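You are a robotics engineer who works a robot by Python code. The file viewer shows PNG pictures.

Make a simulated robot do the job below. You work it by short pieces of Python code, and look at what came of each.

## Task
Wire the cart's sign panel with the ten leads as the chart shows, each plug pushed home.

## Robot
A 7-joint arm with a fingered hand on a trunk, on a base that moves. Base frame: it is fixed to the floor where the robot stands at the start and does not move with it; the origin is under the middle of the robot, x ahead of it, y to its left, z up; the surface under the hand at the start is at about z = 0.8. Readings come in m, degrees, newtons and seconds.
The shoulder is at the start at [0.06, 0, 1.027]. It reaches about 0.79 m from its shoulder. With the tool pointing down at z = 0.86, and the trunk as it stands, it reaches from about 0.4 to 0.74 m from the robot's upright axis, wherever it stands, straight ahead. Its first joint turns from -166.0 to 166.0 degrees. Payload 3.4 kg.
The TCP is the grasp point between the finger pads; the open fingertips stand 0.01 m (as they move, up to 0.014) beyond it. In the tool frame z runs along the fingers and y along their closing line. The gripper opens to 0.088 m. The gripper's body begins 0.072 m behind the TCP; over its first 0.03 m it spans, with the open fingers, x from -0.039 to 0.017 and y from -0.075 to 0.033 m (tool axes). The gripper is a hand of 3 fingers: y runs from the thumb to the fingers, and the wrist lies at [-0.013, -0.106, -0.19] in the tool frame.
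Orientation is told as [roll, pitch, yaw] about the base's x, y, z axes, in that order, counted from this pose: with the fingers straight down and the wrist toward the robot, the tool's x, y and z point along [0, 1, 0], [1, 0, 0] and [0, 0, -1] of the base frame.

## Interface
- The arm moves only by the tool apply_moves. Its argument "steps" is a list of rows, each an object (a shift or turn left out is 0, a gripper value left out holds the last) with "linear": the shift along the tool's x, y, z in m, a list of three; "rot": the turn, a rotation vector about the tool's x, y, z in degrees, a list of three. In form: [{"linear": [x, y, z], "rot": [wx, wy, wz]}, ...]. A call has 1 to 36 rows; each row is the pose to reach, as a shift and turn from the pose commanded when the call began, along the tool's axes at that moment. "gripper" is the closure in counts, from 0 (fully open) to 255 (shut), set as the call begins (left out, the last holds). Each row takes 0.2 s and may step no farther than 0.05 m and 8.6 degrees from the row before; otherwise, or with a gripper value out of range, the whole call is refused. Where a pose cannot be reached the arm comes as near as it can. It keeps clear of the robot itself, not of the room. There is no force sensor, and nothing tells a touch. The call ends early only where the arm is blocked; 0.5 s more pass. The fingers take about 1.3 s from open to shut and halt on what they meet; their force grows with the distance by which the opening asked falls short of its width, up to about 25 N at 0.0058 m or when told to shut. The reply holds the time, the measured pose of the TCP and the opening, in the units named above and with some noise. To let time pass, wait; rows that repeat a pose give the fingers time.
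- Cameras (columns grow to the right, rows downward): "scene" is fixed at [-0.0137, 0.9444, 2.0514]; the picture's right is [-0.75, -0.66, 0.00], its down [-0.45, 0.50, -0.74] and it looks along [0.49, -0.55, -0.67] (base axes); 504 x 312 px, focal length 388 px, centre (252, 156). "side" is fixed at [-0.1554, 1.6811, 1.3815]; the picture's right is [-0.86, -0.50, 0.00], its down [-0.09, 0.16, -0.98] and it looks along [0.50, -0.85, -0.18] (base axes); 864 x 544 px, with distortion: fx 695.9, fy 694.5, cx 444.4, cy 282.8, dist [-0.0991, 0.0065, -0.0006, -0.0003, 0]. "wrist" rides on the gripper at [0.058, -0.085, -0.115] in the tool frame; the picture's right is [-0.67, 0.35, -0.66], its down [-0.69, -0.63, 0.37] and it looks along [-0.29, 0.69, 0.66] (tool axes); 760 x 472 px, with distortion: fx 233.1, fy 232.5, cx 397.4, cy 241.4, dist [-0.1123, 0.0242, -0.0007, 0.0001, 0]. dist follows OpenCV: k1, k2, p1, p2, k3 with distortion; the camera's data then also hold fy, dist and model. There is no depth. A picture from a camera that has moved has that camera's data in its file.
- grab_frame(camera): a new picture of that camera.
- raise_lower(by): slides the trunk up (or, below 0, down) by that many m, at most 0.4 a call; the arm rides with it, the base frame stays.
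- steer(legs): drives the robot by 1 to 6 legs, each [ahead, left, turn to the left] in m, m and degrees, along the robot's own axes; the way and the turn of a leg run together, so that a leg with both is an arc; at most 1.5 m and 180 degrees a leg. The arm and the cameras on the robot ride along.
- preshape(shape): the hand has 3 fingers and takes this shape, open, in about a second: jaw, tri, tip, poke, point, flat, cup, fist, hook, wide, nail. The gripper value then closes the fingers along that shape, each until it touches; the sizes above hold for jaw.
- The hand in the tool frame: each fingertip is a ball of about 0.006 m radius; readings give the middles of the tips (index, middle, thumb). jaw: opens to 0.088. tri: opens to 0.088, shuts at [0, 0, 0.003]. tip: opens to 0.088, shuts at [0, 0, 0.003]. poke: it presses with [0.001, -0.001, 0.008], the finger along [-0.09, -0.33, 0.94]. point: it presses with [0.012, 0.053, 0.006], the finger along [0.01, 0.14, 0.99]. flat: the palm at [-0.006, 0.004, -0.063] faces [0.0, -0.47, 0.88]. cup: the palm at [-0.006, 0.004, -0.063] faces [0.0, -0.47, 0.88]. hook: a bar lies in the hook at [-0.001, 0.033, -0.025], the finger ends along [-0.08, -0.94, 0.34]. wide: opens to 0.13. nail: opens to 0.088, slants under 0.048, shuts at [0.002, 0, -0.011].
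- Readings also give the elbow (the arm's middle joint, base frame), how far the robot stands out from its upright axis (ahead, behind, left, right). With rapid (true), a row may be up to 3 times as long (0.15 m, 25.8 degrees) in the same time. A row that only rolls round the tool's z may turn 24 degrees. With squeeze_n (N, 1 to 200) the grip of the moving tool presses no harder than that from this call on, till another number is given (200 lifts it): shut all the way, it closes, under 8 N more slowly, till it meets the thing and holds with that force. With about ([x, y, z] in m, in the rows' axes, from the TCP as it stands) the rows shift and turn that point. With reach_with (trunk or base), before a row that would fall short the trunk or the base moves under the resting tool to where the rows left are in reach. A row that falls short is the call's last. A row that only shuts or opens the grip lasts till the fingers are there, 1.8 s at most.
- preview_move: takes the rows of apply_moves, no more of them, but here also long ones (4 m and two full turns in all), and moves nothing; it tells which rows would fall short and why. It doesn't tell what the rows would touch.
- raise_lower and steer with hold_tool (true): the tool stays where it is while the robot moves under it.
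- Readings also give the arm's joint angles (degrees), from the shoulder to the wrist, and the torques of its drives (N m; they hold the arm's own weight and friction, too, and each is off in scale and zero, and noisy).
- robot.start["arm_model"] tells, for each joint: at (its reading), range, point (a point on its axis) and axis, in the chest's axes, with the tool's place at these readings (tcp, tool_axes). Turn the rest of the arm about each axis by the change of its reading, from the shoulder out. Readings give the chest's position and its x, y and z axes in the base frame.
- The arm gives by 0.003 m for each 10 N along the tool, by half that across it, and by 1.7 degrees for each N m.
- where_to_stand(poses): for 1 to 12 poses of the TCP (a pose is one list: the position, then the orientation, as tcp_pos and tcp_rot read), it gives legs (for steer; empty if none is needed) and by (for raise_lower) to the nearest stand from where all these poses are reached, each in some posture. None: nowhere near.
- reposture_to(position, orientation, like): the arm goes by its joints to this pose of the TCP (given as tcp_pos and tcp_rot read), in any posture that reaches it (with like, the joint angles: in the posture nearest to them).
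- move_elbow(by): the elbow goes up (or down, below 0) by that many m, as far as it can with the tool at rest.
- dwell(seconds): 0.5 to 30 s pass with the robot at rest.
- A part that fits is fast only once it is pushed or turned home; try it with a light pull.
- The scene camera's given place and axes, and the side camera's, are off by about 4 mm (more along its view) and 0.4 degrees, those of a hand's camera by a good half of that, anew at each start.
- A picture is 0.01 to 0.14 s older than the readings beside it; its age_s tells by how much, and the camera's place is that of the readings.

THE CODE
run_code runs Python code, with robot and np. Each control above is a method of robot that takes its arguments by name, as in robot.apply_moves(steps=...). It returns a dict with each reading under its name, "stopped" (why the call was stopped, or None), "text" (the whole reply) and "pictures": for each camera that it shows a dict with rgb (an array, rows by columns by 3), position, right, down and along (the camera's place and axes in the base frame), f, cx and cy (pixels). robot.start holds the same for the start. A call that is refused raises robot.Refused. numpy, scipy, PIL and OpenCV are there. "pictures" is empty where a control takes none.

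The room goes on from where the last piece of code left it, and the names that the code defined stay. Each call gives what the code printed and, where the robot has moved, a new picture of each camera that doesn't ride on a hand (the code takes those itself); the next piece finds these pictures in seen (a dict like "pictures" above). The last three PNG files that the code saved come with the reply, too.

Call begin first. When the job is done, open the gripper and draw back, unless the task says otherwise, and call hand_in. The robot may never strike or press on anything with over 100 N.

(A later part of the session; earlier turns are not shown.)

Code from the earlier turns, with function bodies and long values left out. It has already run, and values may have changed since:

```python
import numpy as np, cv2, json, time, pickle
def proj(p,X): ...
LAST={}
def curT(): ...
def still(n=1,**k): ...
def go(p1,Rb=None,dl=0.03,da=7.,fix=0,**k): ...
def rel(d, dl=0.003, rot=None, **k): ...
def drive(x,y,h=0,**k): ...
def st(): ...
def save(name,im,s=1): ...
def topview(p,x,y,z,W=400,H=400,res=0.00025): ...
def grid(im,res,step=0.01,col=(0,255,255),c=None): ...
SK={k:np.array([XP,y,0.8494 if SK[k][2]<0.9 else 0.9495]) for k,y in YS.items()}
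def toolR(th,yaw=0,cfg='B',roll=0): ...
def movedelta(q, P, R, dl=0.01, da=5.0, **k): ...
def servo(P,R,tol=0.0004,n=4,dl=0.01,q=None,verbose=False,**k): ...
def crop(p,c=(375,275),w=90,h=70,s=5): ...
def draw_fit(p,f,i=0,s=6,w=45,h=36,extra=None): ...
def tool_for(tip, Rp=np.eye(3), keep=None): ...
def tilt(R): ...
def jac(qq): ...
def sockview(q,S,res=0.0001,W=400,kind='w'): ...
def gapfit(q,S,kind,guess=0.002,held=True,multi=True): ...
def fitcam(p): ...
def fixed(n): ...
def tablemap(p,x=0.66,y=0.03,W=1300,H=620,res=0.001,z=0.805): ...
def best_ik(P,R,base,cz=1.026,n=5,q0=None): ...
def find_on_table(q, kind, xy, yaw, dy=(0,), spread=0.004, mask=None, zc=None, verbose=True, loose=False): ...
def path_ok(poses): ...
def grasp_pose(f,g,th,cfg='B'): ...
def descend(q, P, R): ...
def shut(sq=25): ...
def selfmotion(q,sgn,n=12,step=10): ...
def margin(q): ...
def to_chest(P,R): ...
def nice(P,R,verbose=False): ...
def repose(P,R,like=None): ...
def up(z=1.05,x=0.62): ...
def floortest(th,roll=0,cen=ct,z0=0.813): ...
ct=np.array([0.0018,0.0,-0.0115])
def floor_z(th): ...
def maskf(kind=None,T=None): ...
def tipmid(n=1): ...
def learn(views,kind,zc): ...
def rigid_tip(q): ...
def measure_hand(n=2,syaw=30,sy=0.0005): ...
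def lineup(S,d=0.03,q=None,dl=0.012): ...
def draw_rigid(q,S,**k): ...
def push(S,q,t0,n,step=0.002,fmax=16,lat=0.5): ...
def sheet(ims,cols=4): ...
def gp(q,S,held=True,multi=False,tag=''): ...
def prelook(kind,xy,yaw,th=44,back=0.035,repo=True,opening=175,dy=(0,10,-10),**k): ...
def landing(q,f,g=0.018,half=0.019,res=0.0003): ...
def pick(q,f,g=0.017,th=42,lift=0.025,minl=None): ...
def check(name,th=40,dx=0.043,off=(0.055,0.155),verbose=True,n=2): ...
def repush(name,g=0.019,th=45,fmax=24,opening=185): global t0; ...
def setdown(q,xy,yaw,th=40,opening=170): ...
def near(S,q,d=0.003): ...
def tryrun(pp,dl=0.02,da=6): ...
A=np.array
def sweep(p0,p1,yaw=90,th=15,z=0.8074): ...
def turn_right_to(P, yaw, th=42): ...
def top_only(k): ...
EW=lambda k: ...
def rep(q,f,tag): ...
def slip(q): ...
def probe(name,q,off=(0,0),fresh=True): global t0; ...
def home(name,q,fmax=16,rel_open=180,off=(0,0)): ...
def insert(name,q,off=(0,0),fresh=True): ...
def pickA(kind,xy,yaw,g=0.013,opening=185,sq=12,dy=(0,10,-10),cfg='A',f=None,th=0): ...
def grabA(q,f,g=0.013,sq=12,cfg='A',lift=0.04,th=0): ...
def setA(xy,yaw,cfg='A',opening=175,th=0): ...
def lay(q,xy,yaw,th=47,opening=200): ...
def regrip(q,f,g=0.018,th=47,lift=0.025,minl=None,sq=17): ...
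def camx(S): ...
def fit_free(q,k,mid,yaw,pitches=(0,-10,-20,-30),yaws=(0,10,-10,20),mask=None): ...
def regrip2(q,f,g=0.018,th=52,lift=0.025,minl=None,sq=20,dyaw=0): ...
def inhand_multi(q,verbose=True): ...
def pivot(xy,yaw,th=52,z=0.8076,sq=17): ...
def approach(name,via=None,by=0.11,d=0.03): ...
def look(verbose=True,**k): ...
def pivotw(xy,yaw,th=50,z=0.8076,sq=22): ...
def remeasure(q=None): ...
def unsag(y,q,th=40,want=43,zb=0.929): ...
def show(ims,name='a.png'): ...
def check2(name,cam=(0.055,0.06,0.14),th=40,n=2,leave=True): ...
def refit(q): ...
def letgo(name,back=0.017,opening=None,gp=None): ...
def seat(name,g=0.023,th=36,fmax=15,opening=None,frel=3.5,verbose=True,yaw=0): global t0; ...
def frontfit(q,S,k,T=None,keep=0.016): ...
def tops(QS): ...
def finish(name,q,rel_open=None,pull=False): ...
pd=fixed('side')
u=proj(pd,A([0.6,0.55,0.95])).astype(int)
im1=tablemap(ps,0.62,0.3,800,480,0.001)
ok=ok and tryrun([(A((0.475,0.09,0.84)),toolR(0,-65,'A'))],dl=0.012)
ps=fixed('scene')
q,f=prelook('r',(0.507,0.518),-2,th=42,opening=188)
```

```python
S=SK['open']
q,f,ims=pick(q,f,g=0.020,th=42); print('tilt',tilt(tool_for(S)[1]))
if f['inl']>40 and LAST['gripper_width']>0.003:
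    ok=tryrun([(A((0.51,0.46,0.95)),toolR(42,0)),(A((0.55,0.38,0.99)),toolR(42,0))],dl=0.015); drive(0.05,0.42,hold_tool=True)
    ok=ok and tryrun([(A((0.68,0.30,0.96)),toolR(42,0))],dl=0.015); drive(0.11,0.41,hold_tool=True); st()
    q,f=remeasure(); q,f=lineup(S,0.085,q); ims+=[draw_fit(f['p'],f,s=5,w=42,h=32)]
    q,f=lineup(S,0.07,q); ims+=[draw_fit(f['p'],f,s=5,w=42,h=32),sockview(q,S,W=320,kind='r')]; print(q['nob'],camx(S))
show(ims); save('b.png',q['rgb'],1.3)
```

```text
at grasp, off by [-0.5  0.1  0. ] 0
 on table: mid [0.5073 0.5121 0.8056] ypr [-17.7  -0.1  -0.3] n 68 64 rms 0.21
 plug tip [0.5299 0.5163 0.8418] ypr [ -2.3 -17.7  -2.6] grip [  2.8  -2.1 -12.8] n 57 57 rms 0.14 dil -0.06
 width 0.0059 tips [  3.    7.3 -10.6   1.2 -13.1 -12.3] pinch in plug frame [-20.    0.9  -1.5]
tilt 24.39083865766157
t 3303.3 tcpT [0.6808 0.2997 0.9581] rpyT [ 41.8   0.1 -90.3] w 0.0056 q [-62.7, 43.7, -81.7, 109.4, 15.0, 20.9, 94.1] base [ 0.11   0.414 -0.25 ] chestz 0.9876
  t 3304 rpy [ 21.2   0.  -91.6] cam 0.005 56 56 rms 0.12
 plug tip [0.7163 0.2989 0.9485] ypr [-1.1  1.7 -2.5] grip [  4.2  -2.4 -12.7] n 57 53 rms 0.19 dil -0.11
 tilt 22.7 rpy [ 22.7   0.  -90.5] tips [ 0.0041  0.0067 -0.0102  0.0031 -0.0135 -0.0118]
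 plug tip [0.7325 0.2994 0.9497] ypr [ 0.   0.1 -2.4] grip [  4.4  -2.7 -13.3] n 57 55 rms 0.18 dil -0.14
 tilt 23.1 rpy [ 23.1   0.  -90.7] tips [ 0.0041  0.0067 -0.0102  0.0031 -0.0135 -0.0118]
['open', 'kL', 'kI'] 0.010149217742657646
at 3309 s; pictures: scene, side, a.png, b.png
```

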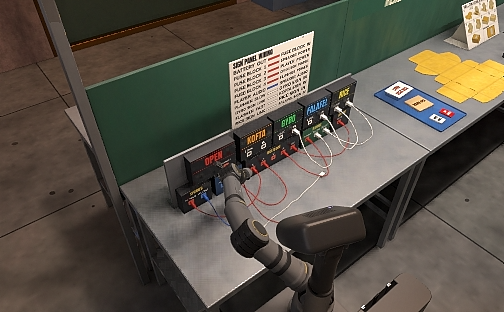

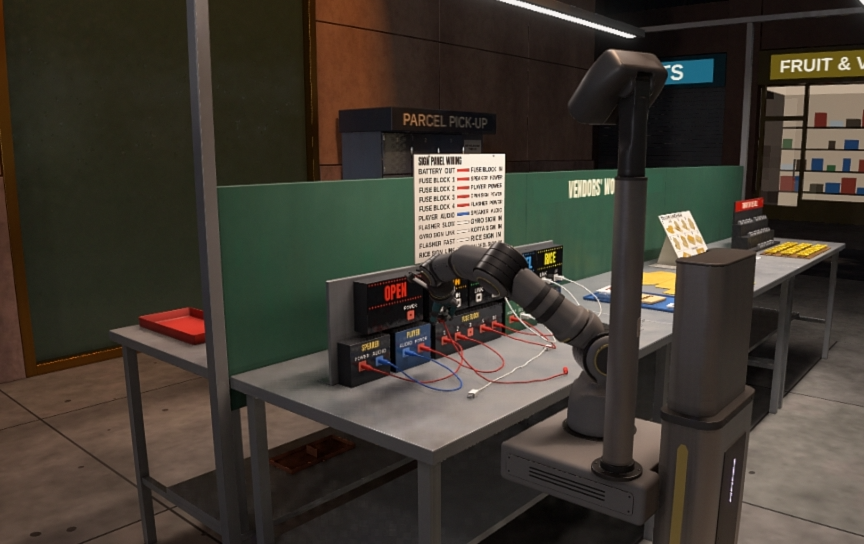

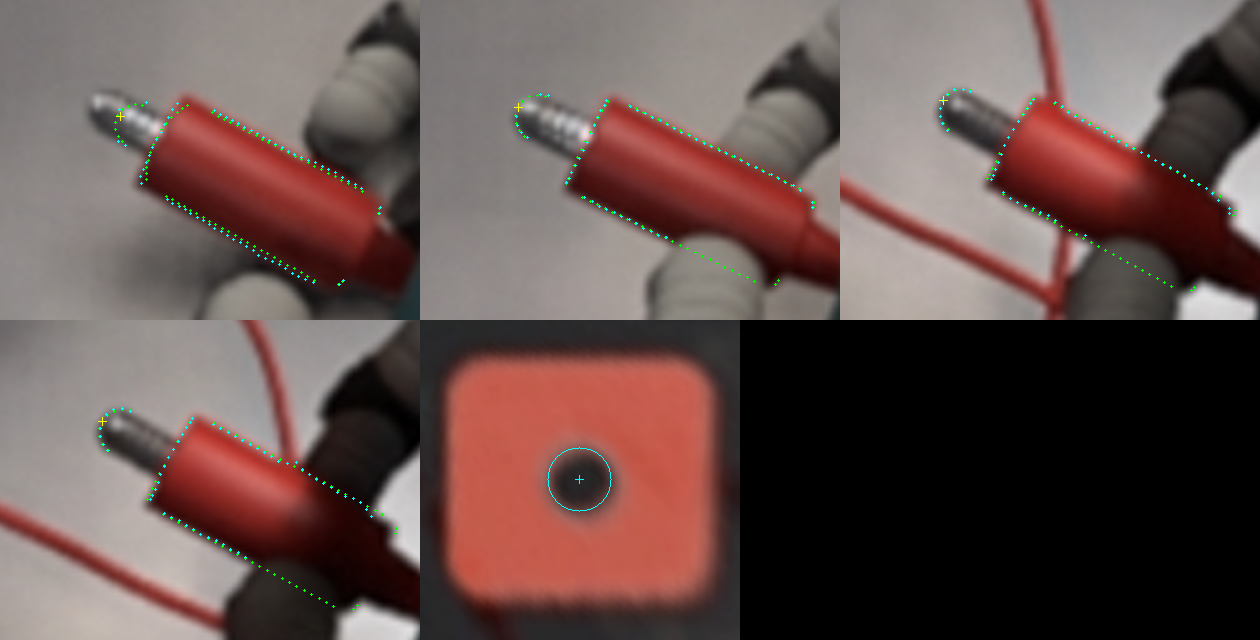

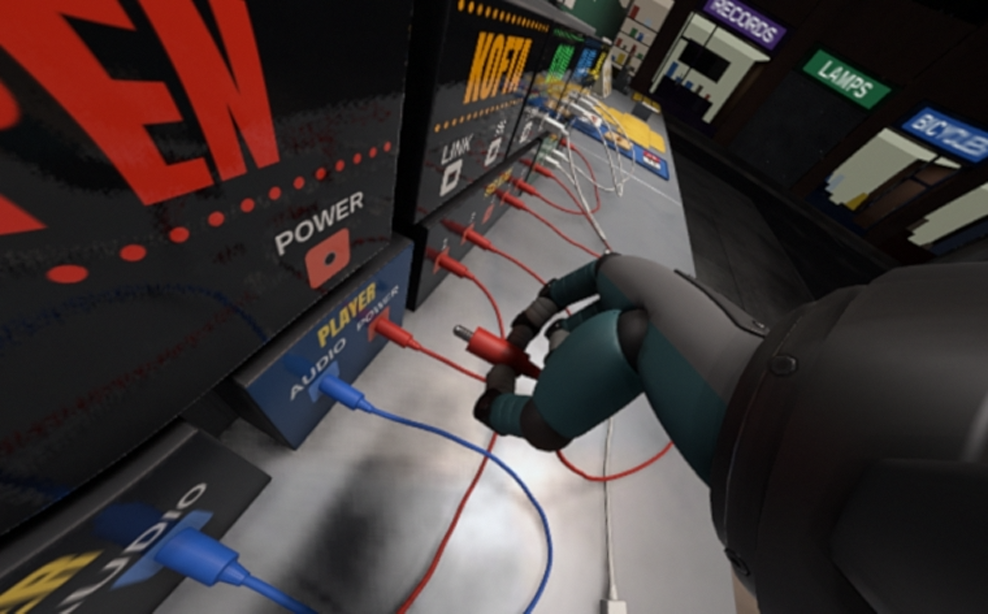

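```python
q,ims=unsag(0.29,q,th=40,want=42)
rel([-0.06,0,0.025],0.012); q,f=remeasure(); q,f=lineup(S,0.075,q)
save('a.png',np.hstack(ims+[draw_fit(f['p'],f,s=4,w=45,h=35)])); print(camx(S),q['nob'],'pinch',(f['R'].T@(tipmid()-f['c'])*1000).round(1))
```

```text
in [ 0.1808 -0.776  -0.6439] [ 0.5 -0.2 -0.3] ['open', 'kL']
 raised 16.1 [0.3 0.2 1.6]
  t 3323 rpy [ 39.5   0.  -93. ] cam 0.038 53 52 rms 0.16
 plug tip [0.7268 0.3004 0.9504] ypr [ 1.8 -2.4 -9.6] grip [  4.9  -2.9 -12.7] n 59 59 rms 0.12 dil -0.09
 tilt 37.2 rpy [ 37.3   0.  -94.6] tips [ 0.0041  0.0067 -0.0102  0.0011 -0.0128 -0.0102]
0.031902140237433874 ['open', 'kL', 'kI'] pinch [-19.1   0.8  -3.3]
at 3325 s; pictures: scene, side, a.png
```

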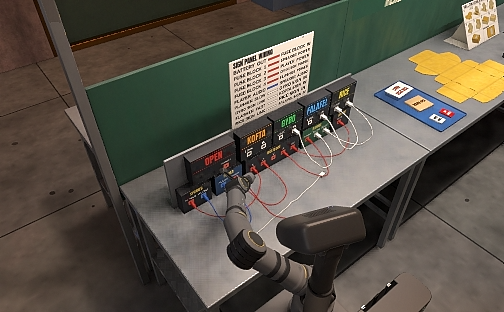

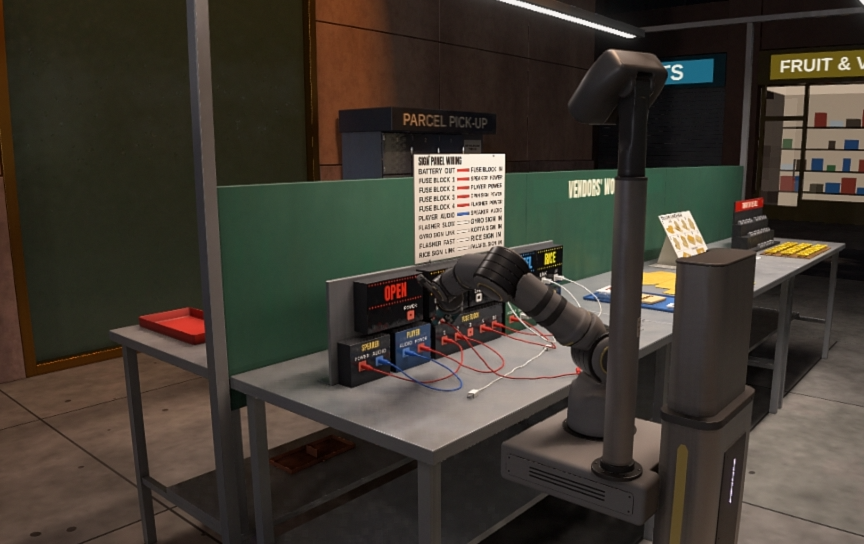

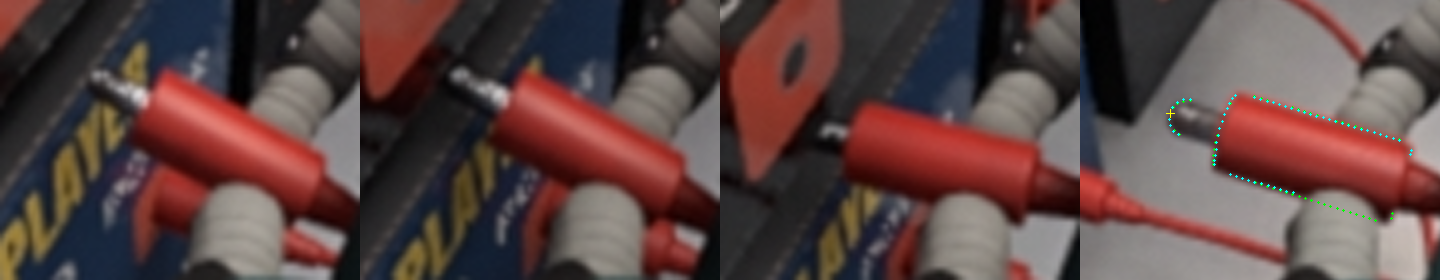

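```python
q,f=lineup(S,0.07,q)
if f['inl']>40 and camx(S)>0.024:
    ok,q,ims=insert('open',q); st(); show(ims)
```

```text
plug tip [0.7318 0.2993 0.9494] ypr [ 0.3 -0.3 -9.6] grip [  4.9  -2.8 -12.6] n 60 60 rms 0.13 dil -0.12
 tilt 37.0 rpy [ 37.1   0.  -94.9] tips [ 0.0041  0.0067 -0.0102  0.0011 -0.0128 -0.0102]
 refit: side 0.16, along sight -0.28 50
 near [-3.4 -0.5 -0.1] ['open']
 probe (-1.2 0.6 0.4):1 (-0.9 1.2 -0.6):0 (-0.7 -0.6 0.8):-0 (1.0 -1.3 -0.6):-1 (2.5 0.9 0.2):-1 (4.0 -0.5 -0.3):-0 | slip [0. 0. 0.] [0. 0. 0.] 0 ['open']
 depth:force 4.2:-1 7.5:-0 9.2:-0 10.4:-1 13.6:-0 15.0:-0 17.1:-0 lat [ 0.1 -0.5] [-0.5  0.3  0.6]
 gap -1.49 [-2.4 -1.7  0. ] 15 4
NOT HOME
t 3352.8 tcpT [0.7925 0.2961 0.9363] rpyT [ 36.8   0.2 -95.1] w 0.0002 q [-34.3, 62.3, -68.3, 66.8, 20.2, 43.6, 100.4] base [ 0.11   0.414 -0.25 ] chestz 0.9876
at 3353 s; pictures: scene, side, a.png
```

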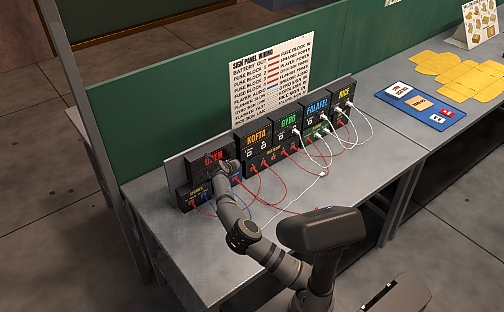

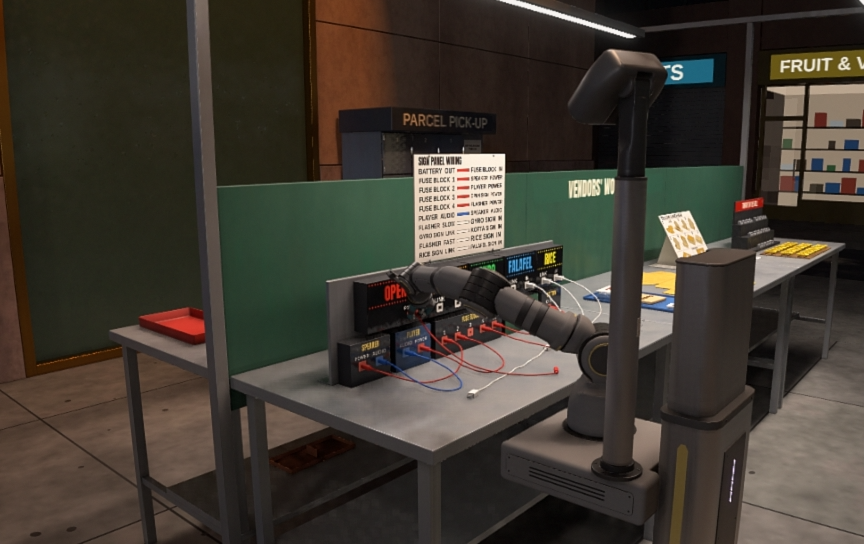

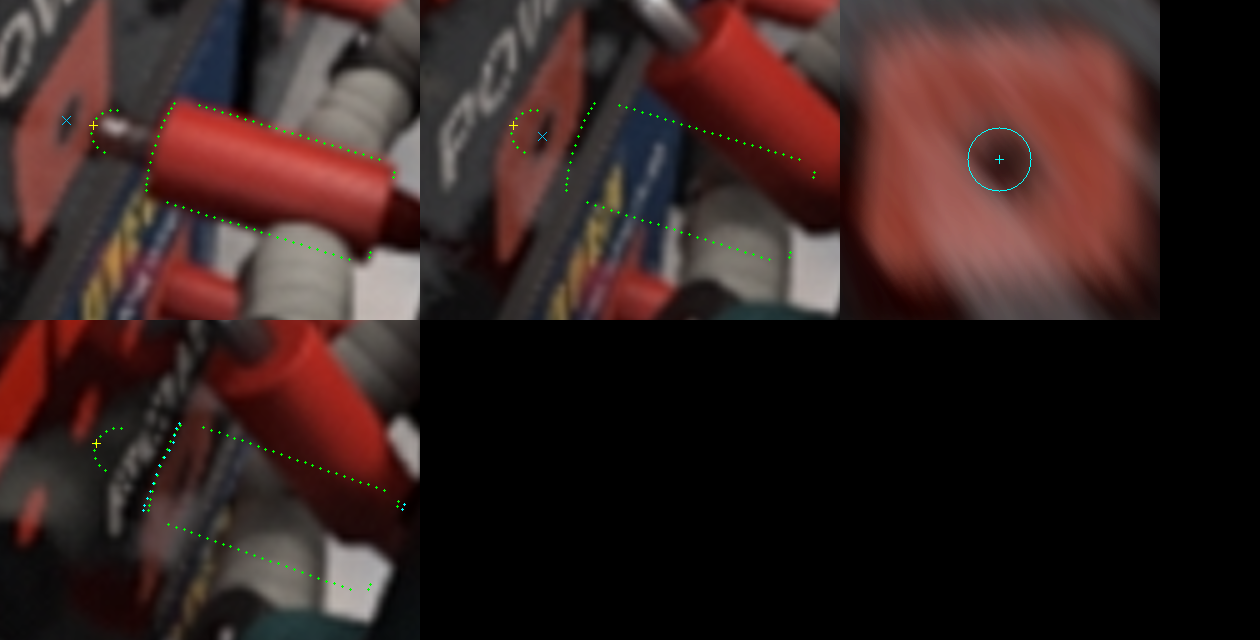

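```python
rel([-0.04,0,-0.01],0.005); q=look(False); im1=crop(q,(385,265),80,60,3)
R=curT()[1]
ok=tryrun([(A((0.69,0.31,0.875)),R),(A((0.60,0.42,0.86)),R)],dl=0.008); q=look(False); im2=crop(q,(385,265),80,60,3)
drive(0.0,0.50,hold_tool=True)
R=toolR(33,0); ok=tryrun([(A((0.56,0.48,0.83)),R)],dl=0.008); q=look(False); im3=crop(q,(385,265),80,60,3)
save('a.png',np.hstack([im1,im2,im3])); st()
```

```text
t 3369.1 tcpT [0.5579 0.4799 0.83  ] rpyT [ 33.1   0.  -90. ] w 0.0002 q [-66.9, 61.1, -70.1, 107.7, 21.7, 25.9, 105.2] base [0.001 0.5   0.65 ] chestz 0.9884
at 3369 s; pictures: scene, side, a.png
```

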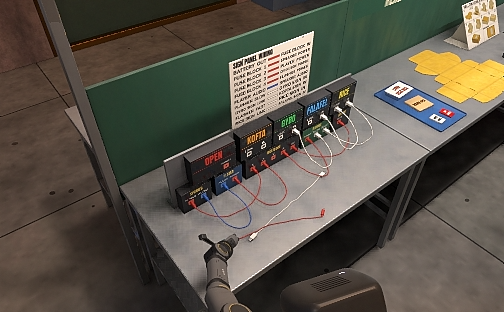

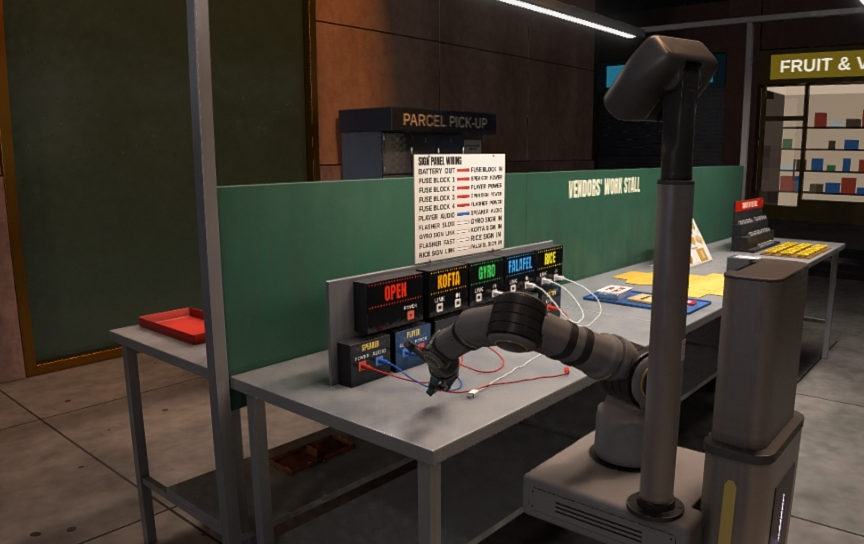

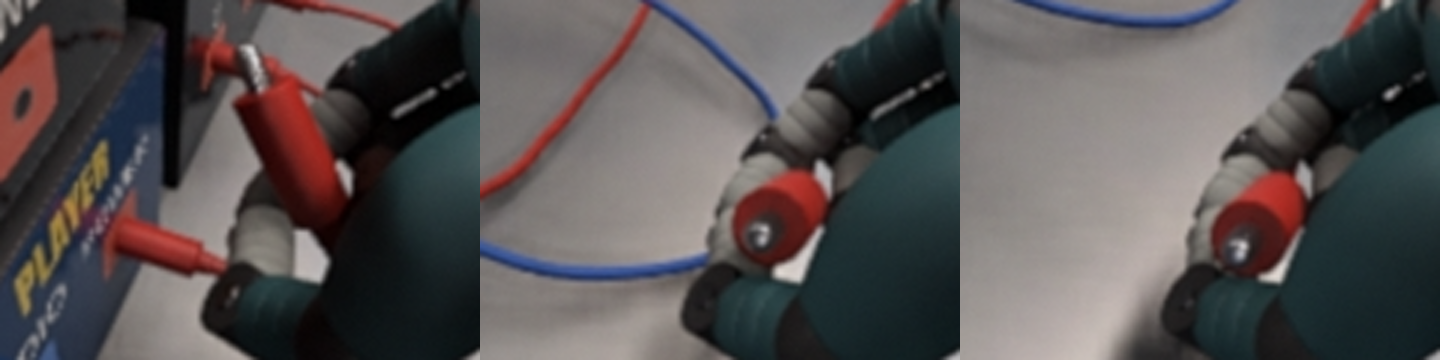

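```python
R=toolR(30,40); G=A([0.56,0.475,0.8095]); go(G+[0,0,0.015]-R@ct,R,dl=0.008); q=look(False); q=servo(G+[0,0,0.006]-R@ct,R,q=q,n=1); movedelta(q,G-R@ct,R,dl=0.003)
still(4,gripper=150,squeeze_n=8); q=look(False); im1=crop(q,(385,265),80,60,3); rel([0,0,0.03],0.005); q=look(False); im2=crop(q,(385,265),80,60,3)
rel([-0.01,0.025,0.02],0.01); q=look(); save('a.png',np.hstack([im1,im2])); save('b.png',grid(topview(q,0.56,0.46,0.803,600,500,0.0004),0.0004,0.02))
```

```text
loc ['open', 'kL'] rms 0.01 dP [ 0.3 -0.1  0.2] dR [ 0.05 -0.01  0.02]
at 3381 s; pictures: scene, side, a.png, b.png
```

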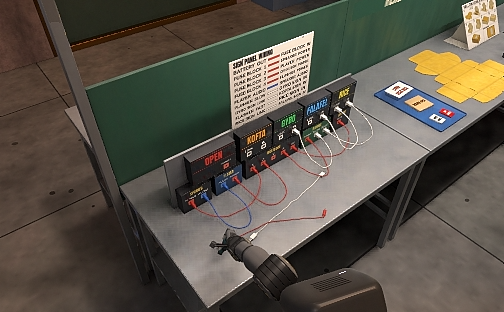

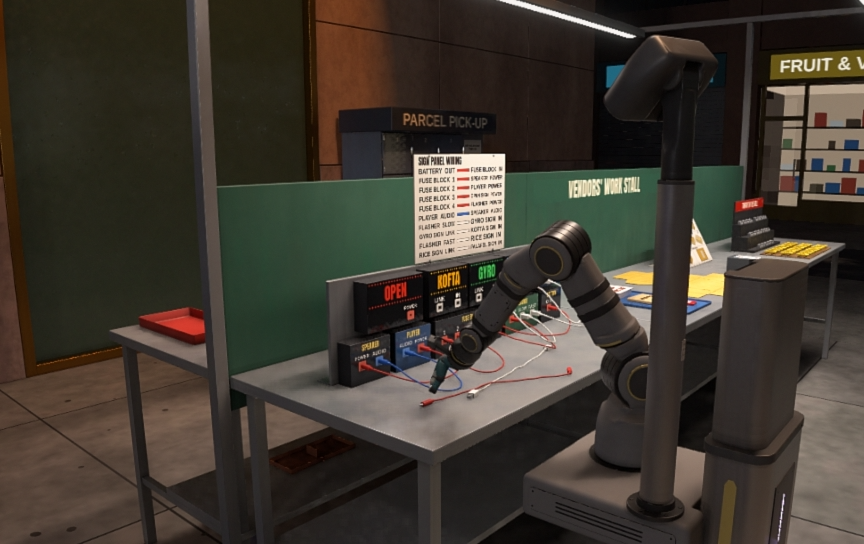

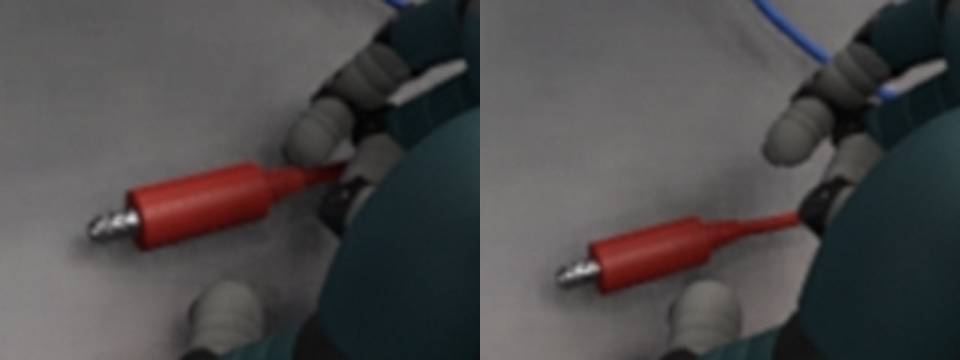

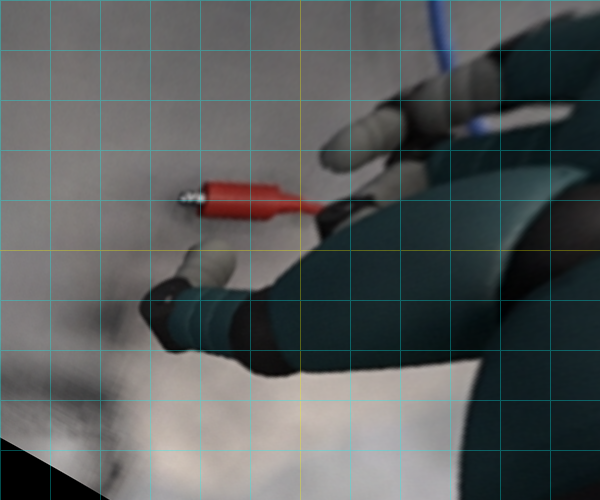

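```python
q,f=prelook('r',(0.579,0.484),88,th=38,opening=188,repo=False); im0=landing(q,f,0.02,0.015); save('b.png',im0)
if f['inl']>55:
    q,f,ims=pick(q,f,g=0.021,th=38); print('tilt',tilt(tool_for(S)[1])); show(ims)
```

```text
loc ['open'] rms 0.00 dP [0.3 0.6 0.4] dR [-0.01 -0.02  0.03]
t 3383.1 tcpT [0.557  0.4861 0.8249] rpyT [38.2 -0.1 -2.2] w 0.0235 q [33.3, 37.0, 16.4, 103.6, -105.8, -34.1, 110.8] base [0.001 0.5   0.65 ] chestz 0.9891
 on table: mid [0.5791 0.4864 0.8052] ypr [86.7  0.4 -0. ] n 74 71 rms 0.14
 at grasp, off by [ 0.4 -1.2  0.6] 1
 on table: mid [0.5754 0.4865 0.8057] ypr [86.5  0.8  0. ] n 61 58 rms 0.17
 plug tip [0.5798 0.5091 0.8305] ypr [82.1  1.  -0.5] grip [  1.5  -2.3 -11.2] n 60 58 rms 0.15 dil -0.11
 width 0.0076 tips [  3.    7.4 -11.5   2.3 -13.4 -12. ] pinch in plug frame [-20.6   0.7   1.1]
tilt 39.11574399803472
at 3395 s; pictures: scene, side, b.png, a.png
```

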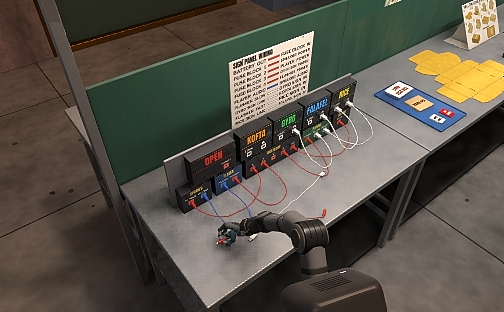

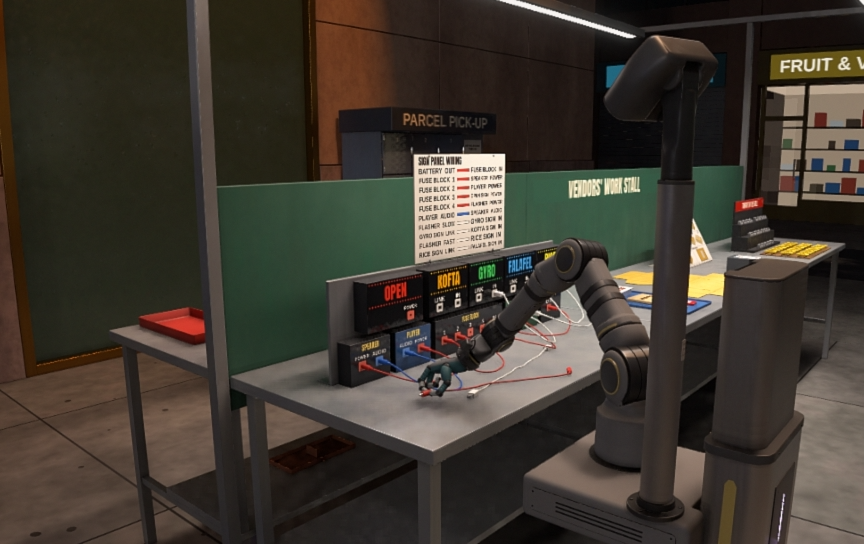

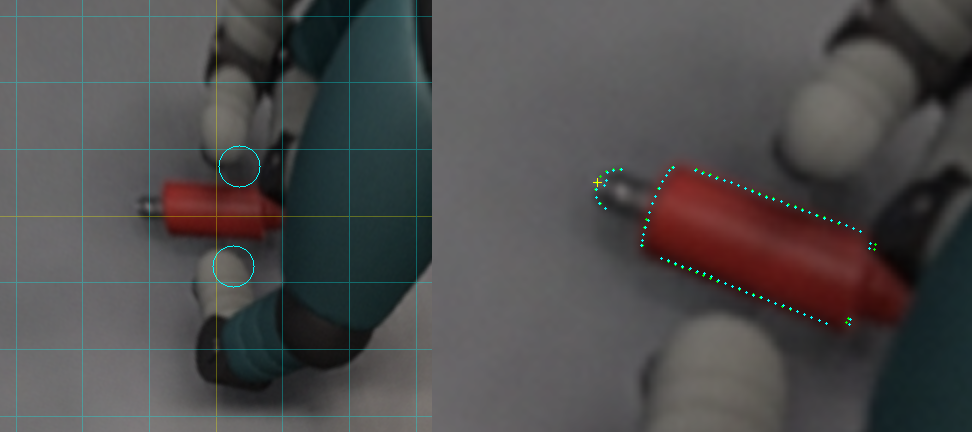

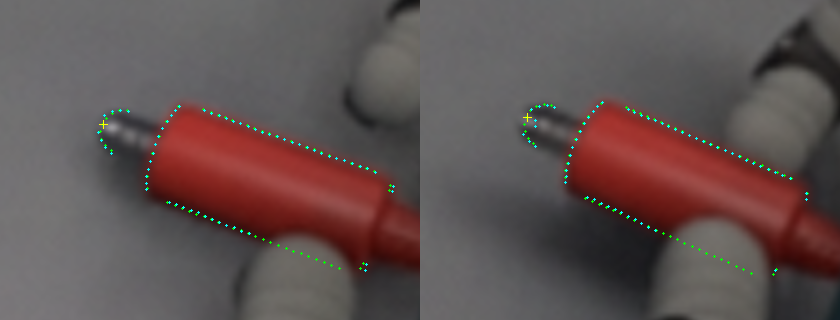

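```python
import inspect
print(st())
print(LAST['gripper_width'])
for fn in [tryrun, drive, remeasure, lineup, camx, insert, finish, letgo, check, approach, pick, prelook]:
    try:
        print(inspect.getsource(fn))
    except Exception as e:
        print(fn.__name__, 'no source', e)
```

```text
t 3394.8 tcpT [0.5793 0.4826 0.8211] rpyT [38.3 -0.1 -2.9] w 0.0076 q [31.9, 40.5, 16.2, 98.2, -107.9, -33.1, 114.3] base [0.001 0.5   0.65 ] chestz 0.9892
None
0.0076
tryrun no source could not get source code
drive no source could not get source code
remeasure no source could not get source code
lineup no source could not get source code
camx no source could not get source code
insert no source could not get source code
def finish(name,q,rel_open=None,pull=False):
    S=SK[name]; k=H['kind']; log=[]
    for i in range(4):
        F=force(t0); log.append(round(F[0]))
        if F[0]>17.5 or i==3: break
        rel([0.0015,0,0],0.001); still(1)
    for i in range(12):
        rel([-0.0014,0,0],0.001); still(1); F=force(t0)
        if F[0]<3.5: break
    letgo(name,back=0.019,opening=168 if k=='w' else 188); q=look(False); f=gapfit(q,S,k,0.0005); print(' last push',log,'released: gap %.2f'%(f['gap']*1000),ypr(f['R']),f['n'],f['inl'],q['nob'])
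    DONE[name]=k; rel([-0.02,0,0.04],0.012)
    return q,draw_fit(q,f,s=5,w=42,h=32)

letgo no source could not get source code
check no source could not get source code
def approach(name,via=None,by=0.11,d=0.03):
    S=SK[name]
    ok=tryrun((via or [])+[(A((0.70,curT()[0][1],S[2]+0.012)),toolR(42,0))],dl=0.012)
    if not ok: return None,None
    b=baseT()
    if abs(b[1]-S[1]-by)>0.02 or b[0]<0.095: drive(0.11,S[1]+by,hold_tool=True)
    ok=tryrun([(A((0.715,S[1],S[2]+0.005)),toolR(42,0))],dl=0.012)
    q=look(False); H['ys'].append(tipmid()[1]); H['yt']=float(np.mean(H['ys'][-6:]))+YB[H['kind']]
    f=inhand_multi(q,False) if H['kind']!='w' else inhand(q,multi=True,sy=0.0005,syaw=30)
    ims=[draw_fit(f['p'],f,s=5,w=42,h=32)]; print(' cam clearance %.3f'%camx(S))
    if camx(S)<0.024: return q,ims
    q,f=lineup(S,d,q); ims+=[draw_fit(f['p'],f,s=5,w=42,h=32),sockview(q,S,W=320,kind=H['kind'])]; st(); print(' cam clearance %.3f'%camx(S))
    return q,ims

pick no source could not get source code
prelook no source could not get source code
at 3395 s; pictures: none, as the robot has not moved
```

```python
import glob,re,os
os.chdir('/workdir/runs/start0')
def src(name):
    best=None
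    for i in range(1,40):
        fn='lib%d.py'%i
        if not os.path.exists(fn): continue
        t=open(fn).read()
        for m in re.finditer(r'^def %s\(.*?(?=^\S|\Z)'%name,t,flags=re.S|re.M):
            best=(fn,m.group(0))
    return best
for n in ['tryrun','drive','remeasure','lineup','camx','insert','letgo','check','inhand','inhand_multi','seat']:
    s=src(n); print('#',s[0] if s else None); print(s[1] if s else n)
```

```text
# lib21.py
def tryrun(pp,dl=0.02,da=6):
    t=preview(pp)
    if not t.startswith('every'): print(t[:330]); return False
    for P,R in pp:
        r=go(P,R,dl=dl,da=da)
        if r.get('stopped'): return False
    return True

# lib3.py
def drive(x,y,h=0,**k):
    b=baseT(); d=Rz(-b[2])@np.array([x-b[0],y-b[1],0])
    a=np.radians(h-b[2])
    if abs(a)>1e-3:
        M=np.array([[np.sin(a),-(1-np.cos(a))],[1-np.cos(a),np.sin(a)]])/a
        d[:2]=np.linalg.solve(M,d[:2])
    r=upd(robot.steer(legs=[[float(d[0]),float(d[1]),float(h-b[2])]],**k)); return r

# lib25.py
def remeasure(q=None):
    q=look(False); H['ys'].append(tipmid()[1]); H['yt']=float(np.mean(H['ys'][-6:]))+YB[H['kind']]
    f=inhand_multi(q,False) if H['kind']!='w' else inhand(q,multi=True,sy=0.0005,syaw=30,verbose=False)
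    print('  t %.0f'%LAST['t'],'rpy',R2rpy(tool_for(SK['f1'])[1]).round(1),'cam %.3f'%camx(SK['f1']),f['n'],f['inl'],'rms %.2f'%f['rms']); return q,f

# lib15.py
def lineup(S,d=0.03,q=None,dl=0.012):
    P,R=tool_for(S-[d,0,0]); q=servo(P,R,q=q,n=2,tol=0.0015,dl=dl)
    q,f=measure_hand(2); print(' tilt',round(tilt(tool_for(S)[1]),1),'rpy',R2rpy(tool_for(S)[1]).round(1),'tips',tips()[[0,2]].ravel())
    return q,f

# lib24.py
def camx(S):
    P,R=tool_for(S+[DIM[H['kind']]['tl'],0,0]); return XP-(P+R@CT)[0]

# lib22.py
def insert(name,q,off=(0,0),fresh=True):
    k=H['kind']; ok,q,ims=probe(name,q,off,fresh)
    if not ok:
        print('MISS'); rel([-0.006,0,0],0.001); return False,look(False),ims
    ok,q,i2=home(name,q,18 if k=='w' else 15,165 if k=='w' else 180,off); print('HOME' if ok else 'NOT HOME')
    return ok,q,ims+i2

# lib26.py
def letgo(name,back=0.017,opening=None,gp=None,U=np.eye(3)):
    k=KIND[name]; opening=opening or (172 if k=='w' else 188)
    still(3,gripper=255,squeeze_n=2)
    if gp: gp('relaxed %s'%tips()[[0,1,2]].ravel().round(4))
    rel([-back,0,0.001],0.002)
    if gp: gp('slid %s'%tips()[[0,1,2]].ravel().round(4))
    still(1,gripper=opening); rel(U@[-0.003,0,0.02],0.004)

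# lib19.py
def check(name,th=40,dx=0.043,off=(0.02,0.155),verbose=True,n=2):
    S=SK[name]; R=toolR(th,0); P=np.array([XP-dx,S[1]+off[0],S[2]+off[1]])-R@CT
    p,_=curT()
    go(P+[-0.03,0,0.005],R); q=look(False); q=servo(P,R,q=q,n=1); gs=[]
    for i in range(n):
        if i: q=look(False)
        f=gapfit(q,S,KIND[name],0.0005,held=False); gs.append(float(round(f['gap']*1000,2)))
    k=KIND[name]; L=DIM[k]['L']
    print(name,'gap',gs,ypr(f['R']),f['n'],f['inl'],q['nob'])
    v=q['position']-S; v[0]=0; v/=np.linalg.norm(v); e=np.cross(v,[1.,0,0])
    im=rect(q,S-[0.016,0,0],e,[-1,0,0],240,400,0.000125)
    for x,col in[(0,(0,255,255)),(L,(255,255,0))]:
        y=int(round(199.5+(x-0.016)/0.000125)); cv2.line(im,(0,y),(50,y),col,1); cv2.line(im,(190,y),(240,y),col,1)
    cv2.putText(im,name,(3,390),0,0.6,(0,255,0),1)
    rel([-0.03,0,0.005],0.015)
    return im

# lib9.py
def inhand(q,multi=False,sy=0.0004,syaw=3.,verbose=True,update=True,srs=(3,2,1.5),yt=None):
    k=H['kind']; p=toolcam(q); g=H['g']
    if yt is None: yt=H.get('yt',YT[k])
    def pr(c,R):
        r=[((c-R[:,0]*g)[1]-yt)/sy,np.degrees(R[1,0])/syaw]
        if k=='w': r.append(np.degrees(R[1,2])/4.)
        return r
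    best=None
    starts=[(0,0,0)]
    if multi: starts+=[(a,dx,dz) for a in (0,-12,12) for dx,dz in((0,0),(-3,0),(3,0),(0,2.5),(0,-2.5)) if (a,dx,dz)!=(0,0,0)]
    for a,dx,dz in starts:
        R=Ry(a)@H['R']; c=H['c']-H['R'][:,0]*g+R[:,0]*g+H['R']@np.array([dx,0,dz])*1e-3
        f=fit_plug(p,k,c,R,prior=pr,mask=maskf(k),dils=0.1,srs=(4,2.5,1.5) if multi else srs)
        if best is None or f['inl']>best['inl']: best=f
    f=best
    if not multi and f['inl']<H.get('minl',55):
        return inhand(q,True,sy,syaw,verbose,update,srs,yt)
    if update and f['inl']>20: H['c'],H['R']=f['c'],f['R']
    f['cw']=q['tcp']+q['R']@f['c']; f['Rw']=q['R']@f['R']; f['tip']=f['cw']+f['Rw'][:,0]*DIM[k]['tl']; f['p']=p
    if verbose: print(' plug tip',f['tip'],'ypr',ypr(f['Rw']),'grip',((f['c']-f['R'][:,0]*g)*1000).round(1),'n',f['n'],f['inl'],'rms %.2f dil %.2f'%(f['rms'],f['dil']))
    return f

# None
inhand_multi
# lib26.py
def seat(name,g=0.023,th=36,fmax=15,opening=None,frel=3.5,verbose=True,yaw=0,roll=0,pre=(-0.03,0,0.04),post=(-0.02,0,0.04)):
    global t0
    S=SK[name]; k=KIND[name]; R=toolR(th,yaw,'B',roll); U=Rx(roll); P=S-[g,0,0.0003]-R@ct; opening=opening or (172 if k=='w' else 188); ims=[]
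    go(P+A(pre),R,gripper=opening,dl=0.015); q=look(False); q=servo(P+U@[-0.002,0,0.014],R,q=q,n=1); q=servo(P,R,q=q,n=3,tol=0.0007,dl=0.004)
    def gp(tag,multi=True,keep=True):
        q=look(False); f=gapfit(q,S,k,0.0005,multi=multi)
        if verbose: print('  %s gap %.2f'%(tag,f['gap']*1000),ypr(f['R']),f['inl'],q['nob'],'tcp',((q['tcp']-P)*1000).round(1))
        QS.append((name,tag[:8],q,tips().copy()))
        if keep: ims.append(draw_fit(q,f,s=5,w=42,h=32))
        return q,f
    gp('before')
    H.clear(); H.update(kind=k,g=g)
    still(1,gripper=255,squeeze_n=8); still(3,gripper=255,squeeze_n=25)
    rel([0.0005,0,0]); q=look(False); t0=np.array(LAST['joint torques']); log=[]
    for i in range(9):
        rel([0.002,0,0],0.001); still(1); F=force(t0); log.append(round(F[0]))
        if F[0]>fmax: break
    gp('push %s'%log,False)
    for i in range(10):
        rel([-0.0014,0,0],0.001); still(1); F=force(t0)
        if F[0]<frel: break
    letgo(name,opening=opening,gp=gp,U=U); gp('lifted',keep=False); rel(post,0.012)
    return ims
at 3395 s; pictures: none, as the robot has not moved
```

```python
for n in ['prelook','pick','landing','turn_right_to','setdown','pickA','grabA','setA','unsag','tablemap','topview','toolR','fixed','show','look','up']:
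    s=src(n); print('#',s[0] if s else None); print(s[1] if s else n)
p=fixed('scene'); s=fixed('side'); w=look(False)
from PIL import Image
Image.fromarray(p['rgb']).resize((1008,624),Image.LANCZOS).save('a.png'); Image.fromarray(s['rgb']).save('b.png'); Image.fromarray(w['rgb']).save('c.png')
```

```text
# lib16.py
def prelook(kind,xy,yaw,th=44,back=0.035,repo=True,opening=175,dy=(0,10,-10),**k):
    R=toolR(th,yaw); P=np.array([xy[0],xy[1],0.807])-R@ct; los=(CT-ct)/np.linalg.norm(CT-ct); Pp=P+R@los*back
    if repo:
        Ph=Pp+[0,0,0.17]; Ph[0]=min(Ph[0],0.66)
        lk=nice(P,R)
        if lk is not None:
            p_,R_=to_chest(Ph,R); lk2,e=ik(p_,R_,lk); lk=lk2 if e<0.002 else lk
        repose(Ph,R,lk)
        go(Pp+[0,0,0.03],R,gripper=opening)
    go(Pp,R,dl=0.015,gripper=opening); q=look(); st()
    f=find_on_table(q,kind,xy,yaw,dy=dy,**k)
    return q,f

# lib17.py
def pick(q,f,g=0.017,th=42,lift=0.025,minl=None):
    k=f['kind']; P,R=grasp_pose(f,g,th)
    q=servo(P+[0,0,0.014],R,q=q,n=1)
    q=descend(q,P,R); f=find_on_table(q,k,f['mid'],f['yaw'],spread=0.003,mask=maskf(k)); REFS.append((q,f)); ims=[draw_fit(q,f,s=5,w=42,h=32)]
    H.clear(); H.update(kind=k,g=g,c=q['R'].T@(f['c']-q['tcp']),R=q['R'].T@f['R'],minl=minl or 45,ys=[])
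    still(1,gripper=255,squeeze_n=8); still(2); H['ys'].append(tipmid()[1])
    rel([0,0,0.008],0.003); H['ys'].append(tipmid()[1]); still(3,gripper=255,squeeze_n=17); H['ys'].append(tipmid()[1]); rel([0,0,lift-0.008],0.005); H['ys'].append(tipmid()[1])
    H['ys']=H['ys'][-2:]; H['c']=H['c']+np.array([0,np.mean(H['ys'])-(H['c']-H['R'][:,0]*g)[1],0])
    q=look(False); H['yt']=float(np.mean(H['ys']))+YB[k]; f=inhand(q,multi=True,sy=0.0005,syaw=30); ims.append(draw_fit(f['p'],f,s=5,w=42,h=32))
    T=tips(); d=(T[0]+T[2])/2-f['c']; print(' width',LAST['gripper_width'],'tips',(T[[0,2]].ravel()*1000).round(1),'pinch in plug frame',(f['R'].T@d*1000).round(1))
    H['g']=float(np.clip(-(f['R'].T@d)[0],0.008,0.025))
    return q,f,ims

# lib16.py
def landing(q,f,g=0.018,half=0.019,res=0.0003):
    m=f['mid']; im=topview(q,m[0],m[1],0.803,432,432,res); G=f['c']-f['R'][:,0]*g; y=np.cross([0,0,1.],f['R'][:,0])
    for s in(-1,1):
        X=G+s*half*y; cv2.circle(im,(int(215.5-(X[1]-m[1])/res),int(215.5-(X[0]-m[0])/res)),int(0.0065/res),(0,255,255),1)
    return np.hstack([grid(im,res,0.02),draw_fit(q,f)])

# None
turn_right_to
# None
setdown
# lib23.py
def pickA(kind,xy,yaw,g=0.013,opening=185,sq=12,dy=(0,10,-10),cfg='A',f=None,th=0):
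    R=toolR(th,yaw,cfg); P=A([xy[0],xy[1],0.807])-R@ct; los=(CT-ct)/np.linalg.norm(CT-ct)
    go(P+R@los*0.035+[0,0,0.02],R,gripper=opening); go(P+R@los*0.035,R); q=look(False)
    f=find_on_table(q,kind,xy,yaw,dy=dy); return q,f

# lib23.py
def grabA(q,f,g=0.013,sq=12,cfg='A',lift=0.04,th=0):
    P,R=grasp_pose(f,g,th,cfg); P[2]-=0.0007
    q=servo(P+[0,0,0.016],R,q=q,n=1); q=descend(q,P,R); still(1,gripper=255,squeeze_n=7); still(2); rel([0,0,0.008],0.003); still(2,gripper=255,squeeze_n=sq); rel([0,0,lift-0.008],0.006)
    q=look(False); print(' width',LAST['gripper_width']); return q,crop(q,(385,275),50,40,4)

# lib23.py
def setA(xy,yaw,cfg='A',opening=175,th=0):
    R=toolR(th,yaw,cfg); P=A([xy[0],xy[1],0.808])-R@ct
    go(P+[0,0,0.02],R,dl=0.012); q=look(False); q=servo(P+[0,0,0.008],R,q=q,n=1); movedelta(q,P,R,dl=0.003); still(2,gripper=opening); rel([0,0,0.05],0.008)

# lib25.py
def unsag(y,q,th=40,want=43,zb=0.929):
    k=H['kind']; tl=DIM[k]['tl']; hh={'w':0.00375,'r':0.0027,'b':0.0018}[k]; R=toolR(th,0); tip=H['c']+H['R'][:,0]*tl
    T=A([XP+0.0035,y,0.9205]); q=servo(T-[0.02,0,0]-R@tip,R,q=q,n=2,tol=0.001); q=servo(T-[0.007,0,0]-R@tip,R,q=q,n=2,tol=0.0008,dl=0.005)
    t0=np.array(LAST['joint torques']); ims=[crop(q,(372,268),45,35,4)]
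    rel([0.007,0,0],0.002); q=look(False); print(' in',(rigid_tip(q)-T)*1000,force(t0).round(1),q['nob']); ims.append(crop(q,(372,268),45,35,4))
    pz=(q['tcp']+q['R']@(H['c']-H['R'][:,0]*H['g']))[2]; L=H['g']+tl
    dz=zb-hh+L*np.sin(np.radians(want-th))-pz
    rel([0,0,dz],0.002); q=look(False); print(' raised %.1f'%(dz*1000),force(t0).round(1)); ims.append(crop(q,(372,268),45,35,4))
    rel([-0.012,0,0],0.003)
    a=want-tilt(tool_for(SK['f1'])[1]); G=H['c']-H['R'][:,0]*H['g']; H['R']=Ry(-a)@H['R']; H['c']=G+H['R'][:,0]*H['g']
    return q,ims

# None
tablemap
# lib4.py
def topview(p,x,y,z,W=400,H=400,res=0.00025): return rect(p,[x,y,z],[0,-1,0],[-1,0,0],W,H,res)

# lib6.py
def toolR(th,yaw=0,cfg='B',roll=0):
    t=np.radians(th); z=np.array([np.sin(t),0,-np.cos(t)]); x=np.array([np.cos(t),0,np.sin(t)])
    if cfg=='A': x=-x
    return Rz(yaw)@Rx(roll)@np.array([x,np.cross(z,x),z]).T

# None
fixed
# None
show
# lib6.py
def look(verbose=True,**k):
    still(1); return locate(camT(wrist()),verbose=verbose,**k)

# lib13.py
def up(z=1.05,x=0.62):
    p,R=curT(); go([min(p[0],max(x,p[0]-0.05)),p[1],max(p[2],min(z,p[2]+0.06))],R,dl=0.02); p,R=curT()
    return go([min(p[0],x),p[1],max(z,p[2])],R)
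at 3395 s; pictures: scene, side, a.png, b.png, c.png
```

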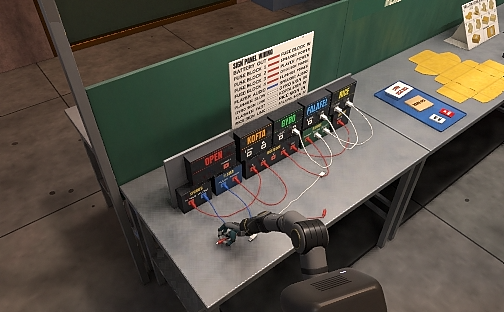

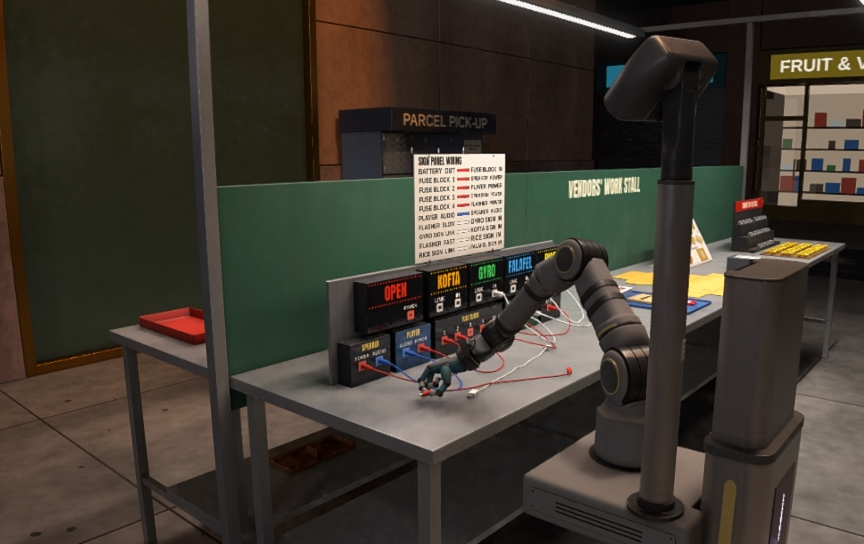

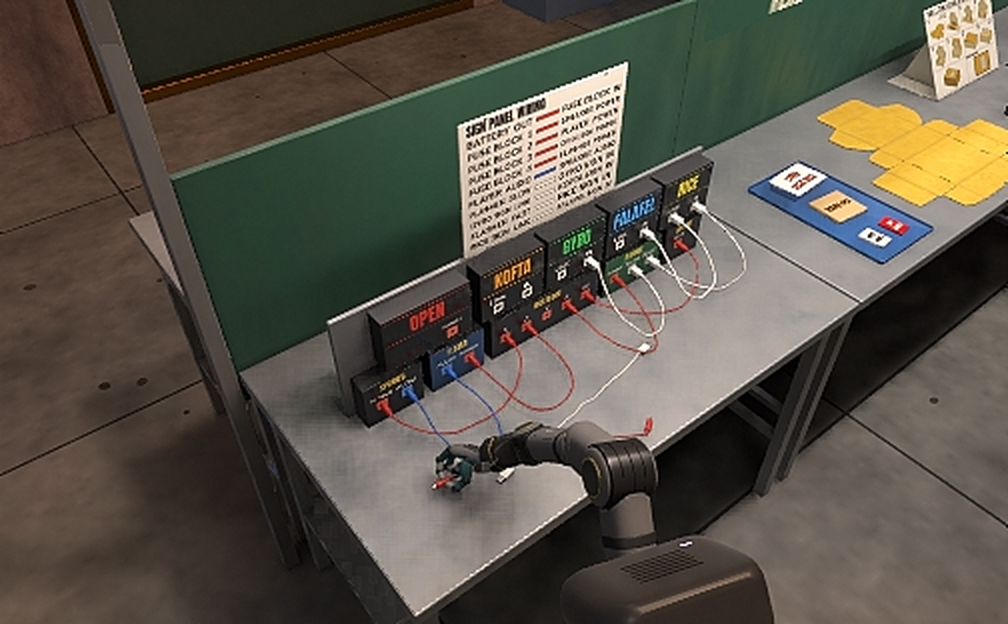

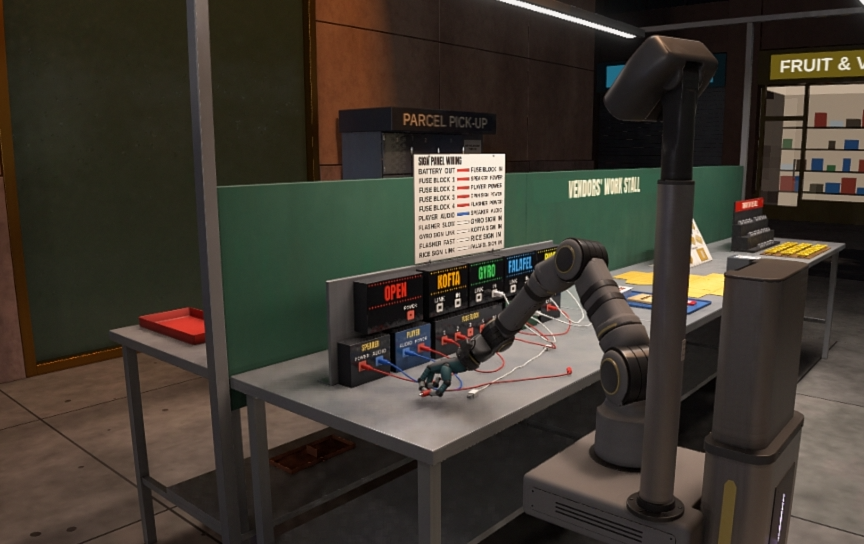

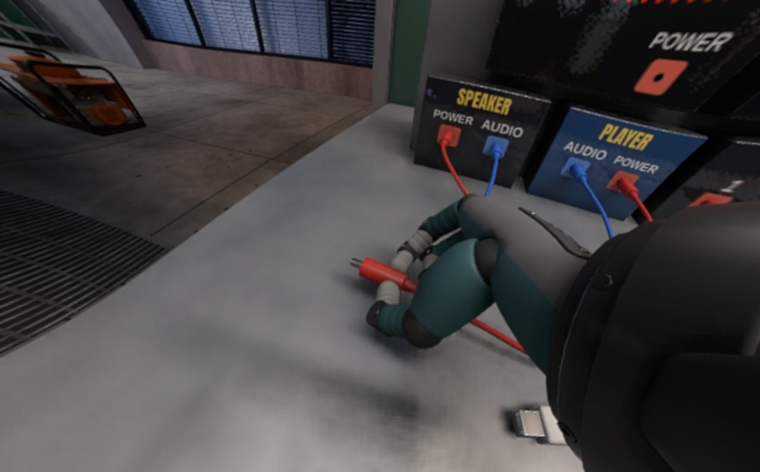

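```python
S=SK['open']
ok=tryrun([(A((0.58,0.44,0.93)),toolR(40,50)),(A((0.60,0.37,0.97)),toolR(40,15))],dl=0.012,da=4)
print(ok,LAST['gripper_width']); st()
if ok:
    drive(0.05,0.42,hold_tool=True)
    ok=tryrun([(A((0.68,0.30,0.96)),toolR(40,0))],dl=0.012,da=4)
    if ok: drive(0.11,0.41,hold_tool=True)
    st()
    q,f=remeasure()
    show([draw_fit(f['p'],f,s=5,w=42,h=32)])
    Image.fromarray(q['rgb']).save('c.png')
```

```text
would fall short: row 2 (row 2: joint 7 at its end (1 is at the shoulder); short by 0.038 m and 16.0 degrees; another posture of the arm reaches the last pose; with reach_with the robot looks for a place from which the rows are in reach)
fingertips at the last pose, as now bent (base frame): [[0.651, 0.25, 0.981], [0.619, 0.258,
False 0.0076
t 3395.1 tcpT [0.5793 0.4826 0.8211] rpyT [38.3 -0.1 -2.9] w 0.0076 q [31.9, 40.5, 16.2, 98.2, -107.9, -33.1, 114.3] base [0.001 0.5   0.65 ] chestz 0.9892
at 3395 s; pictures: scene, side
```

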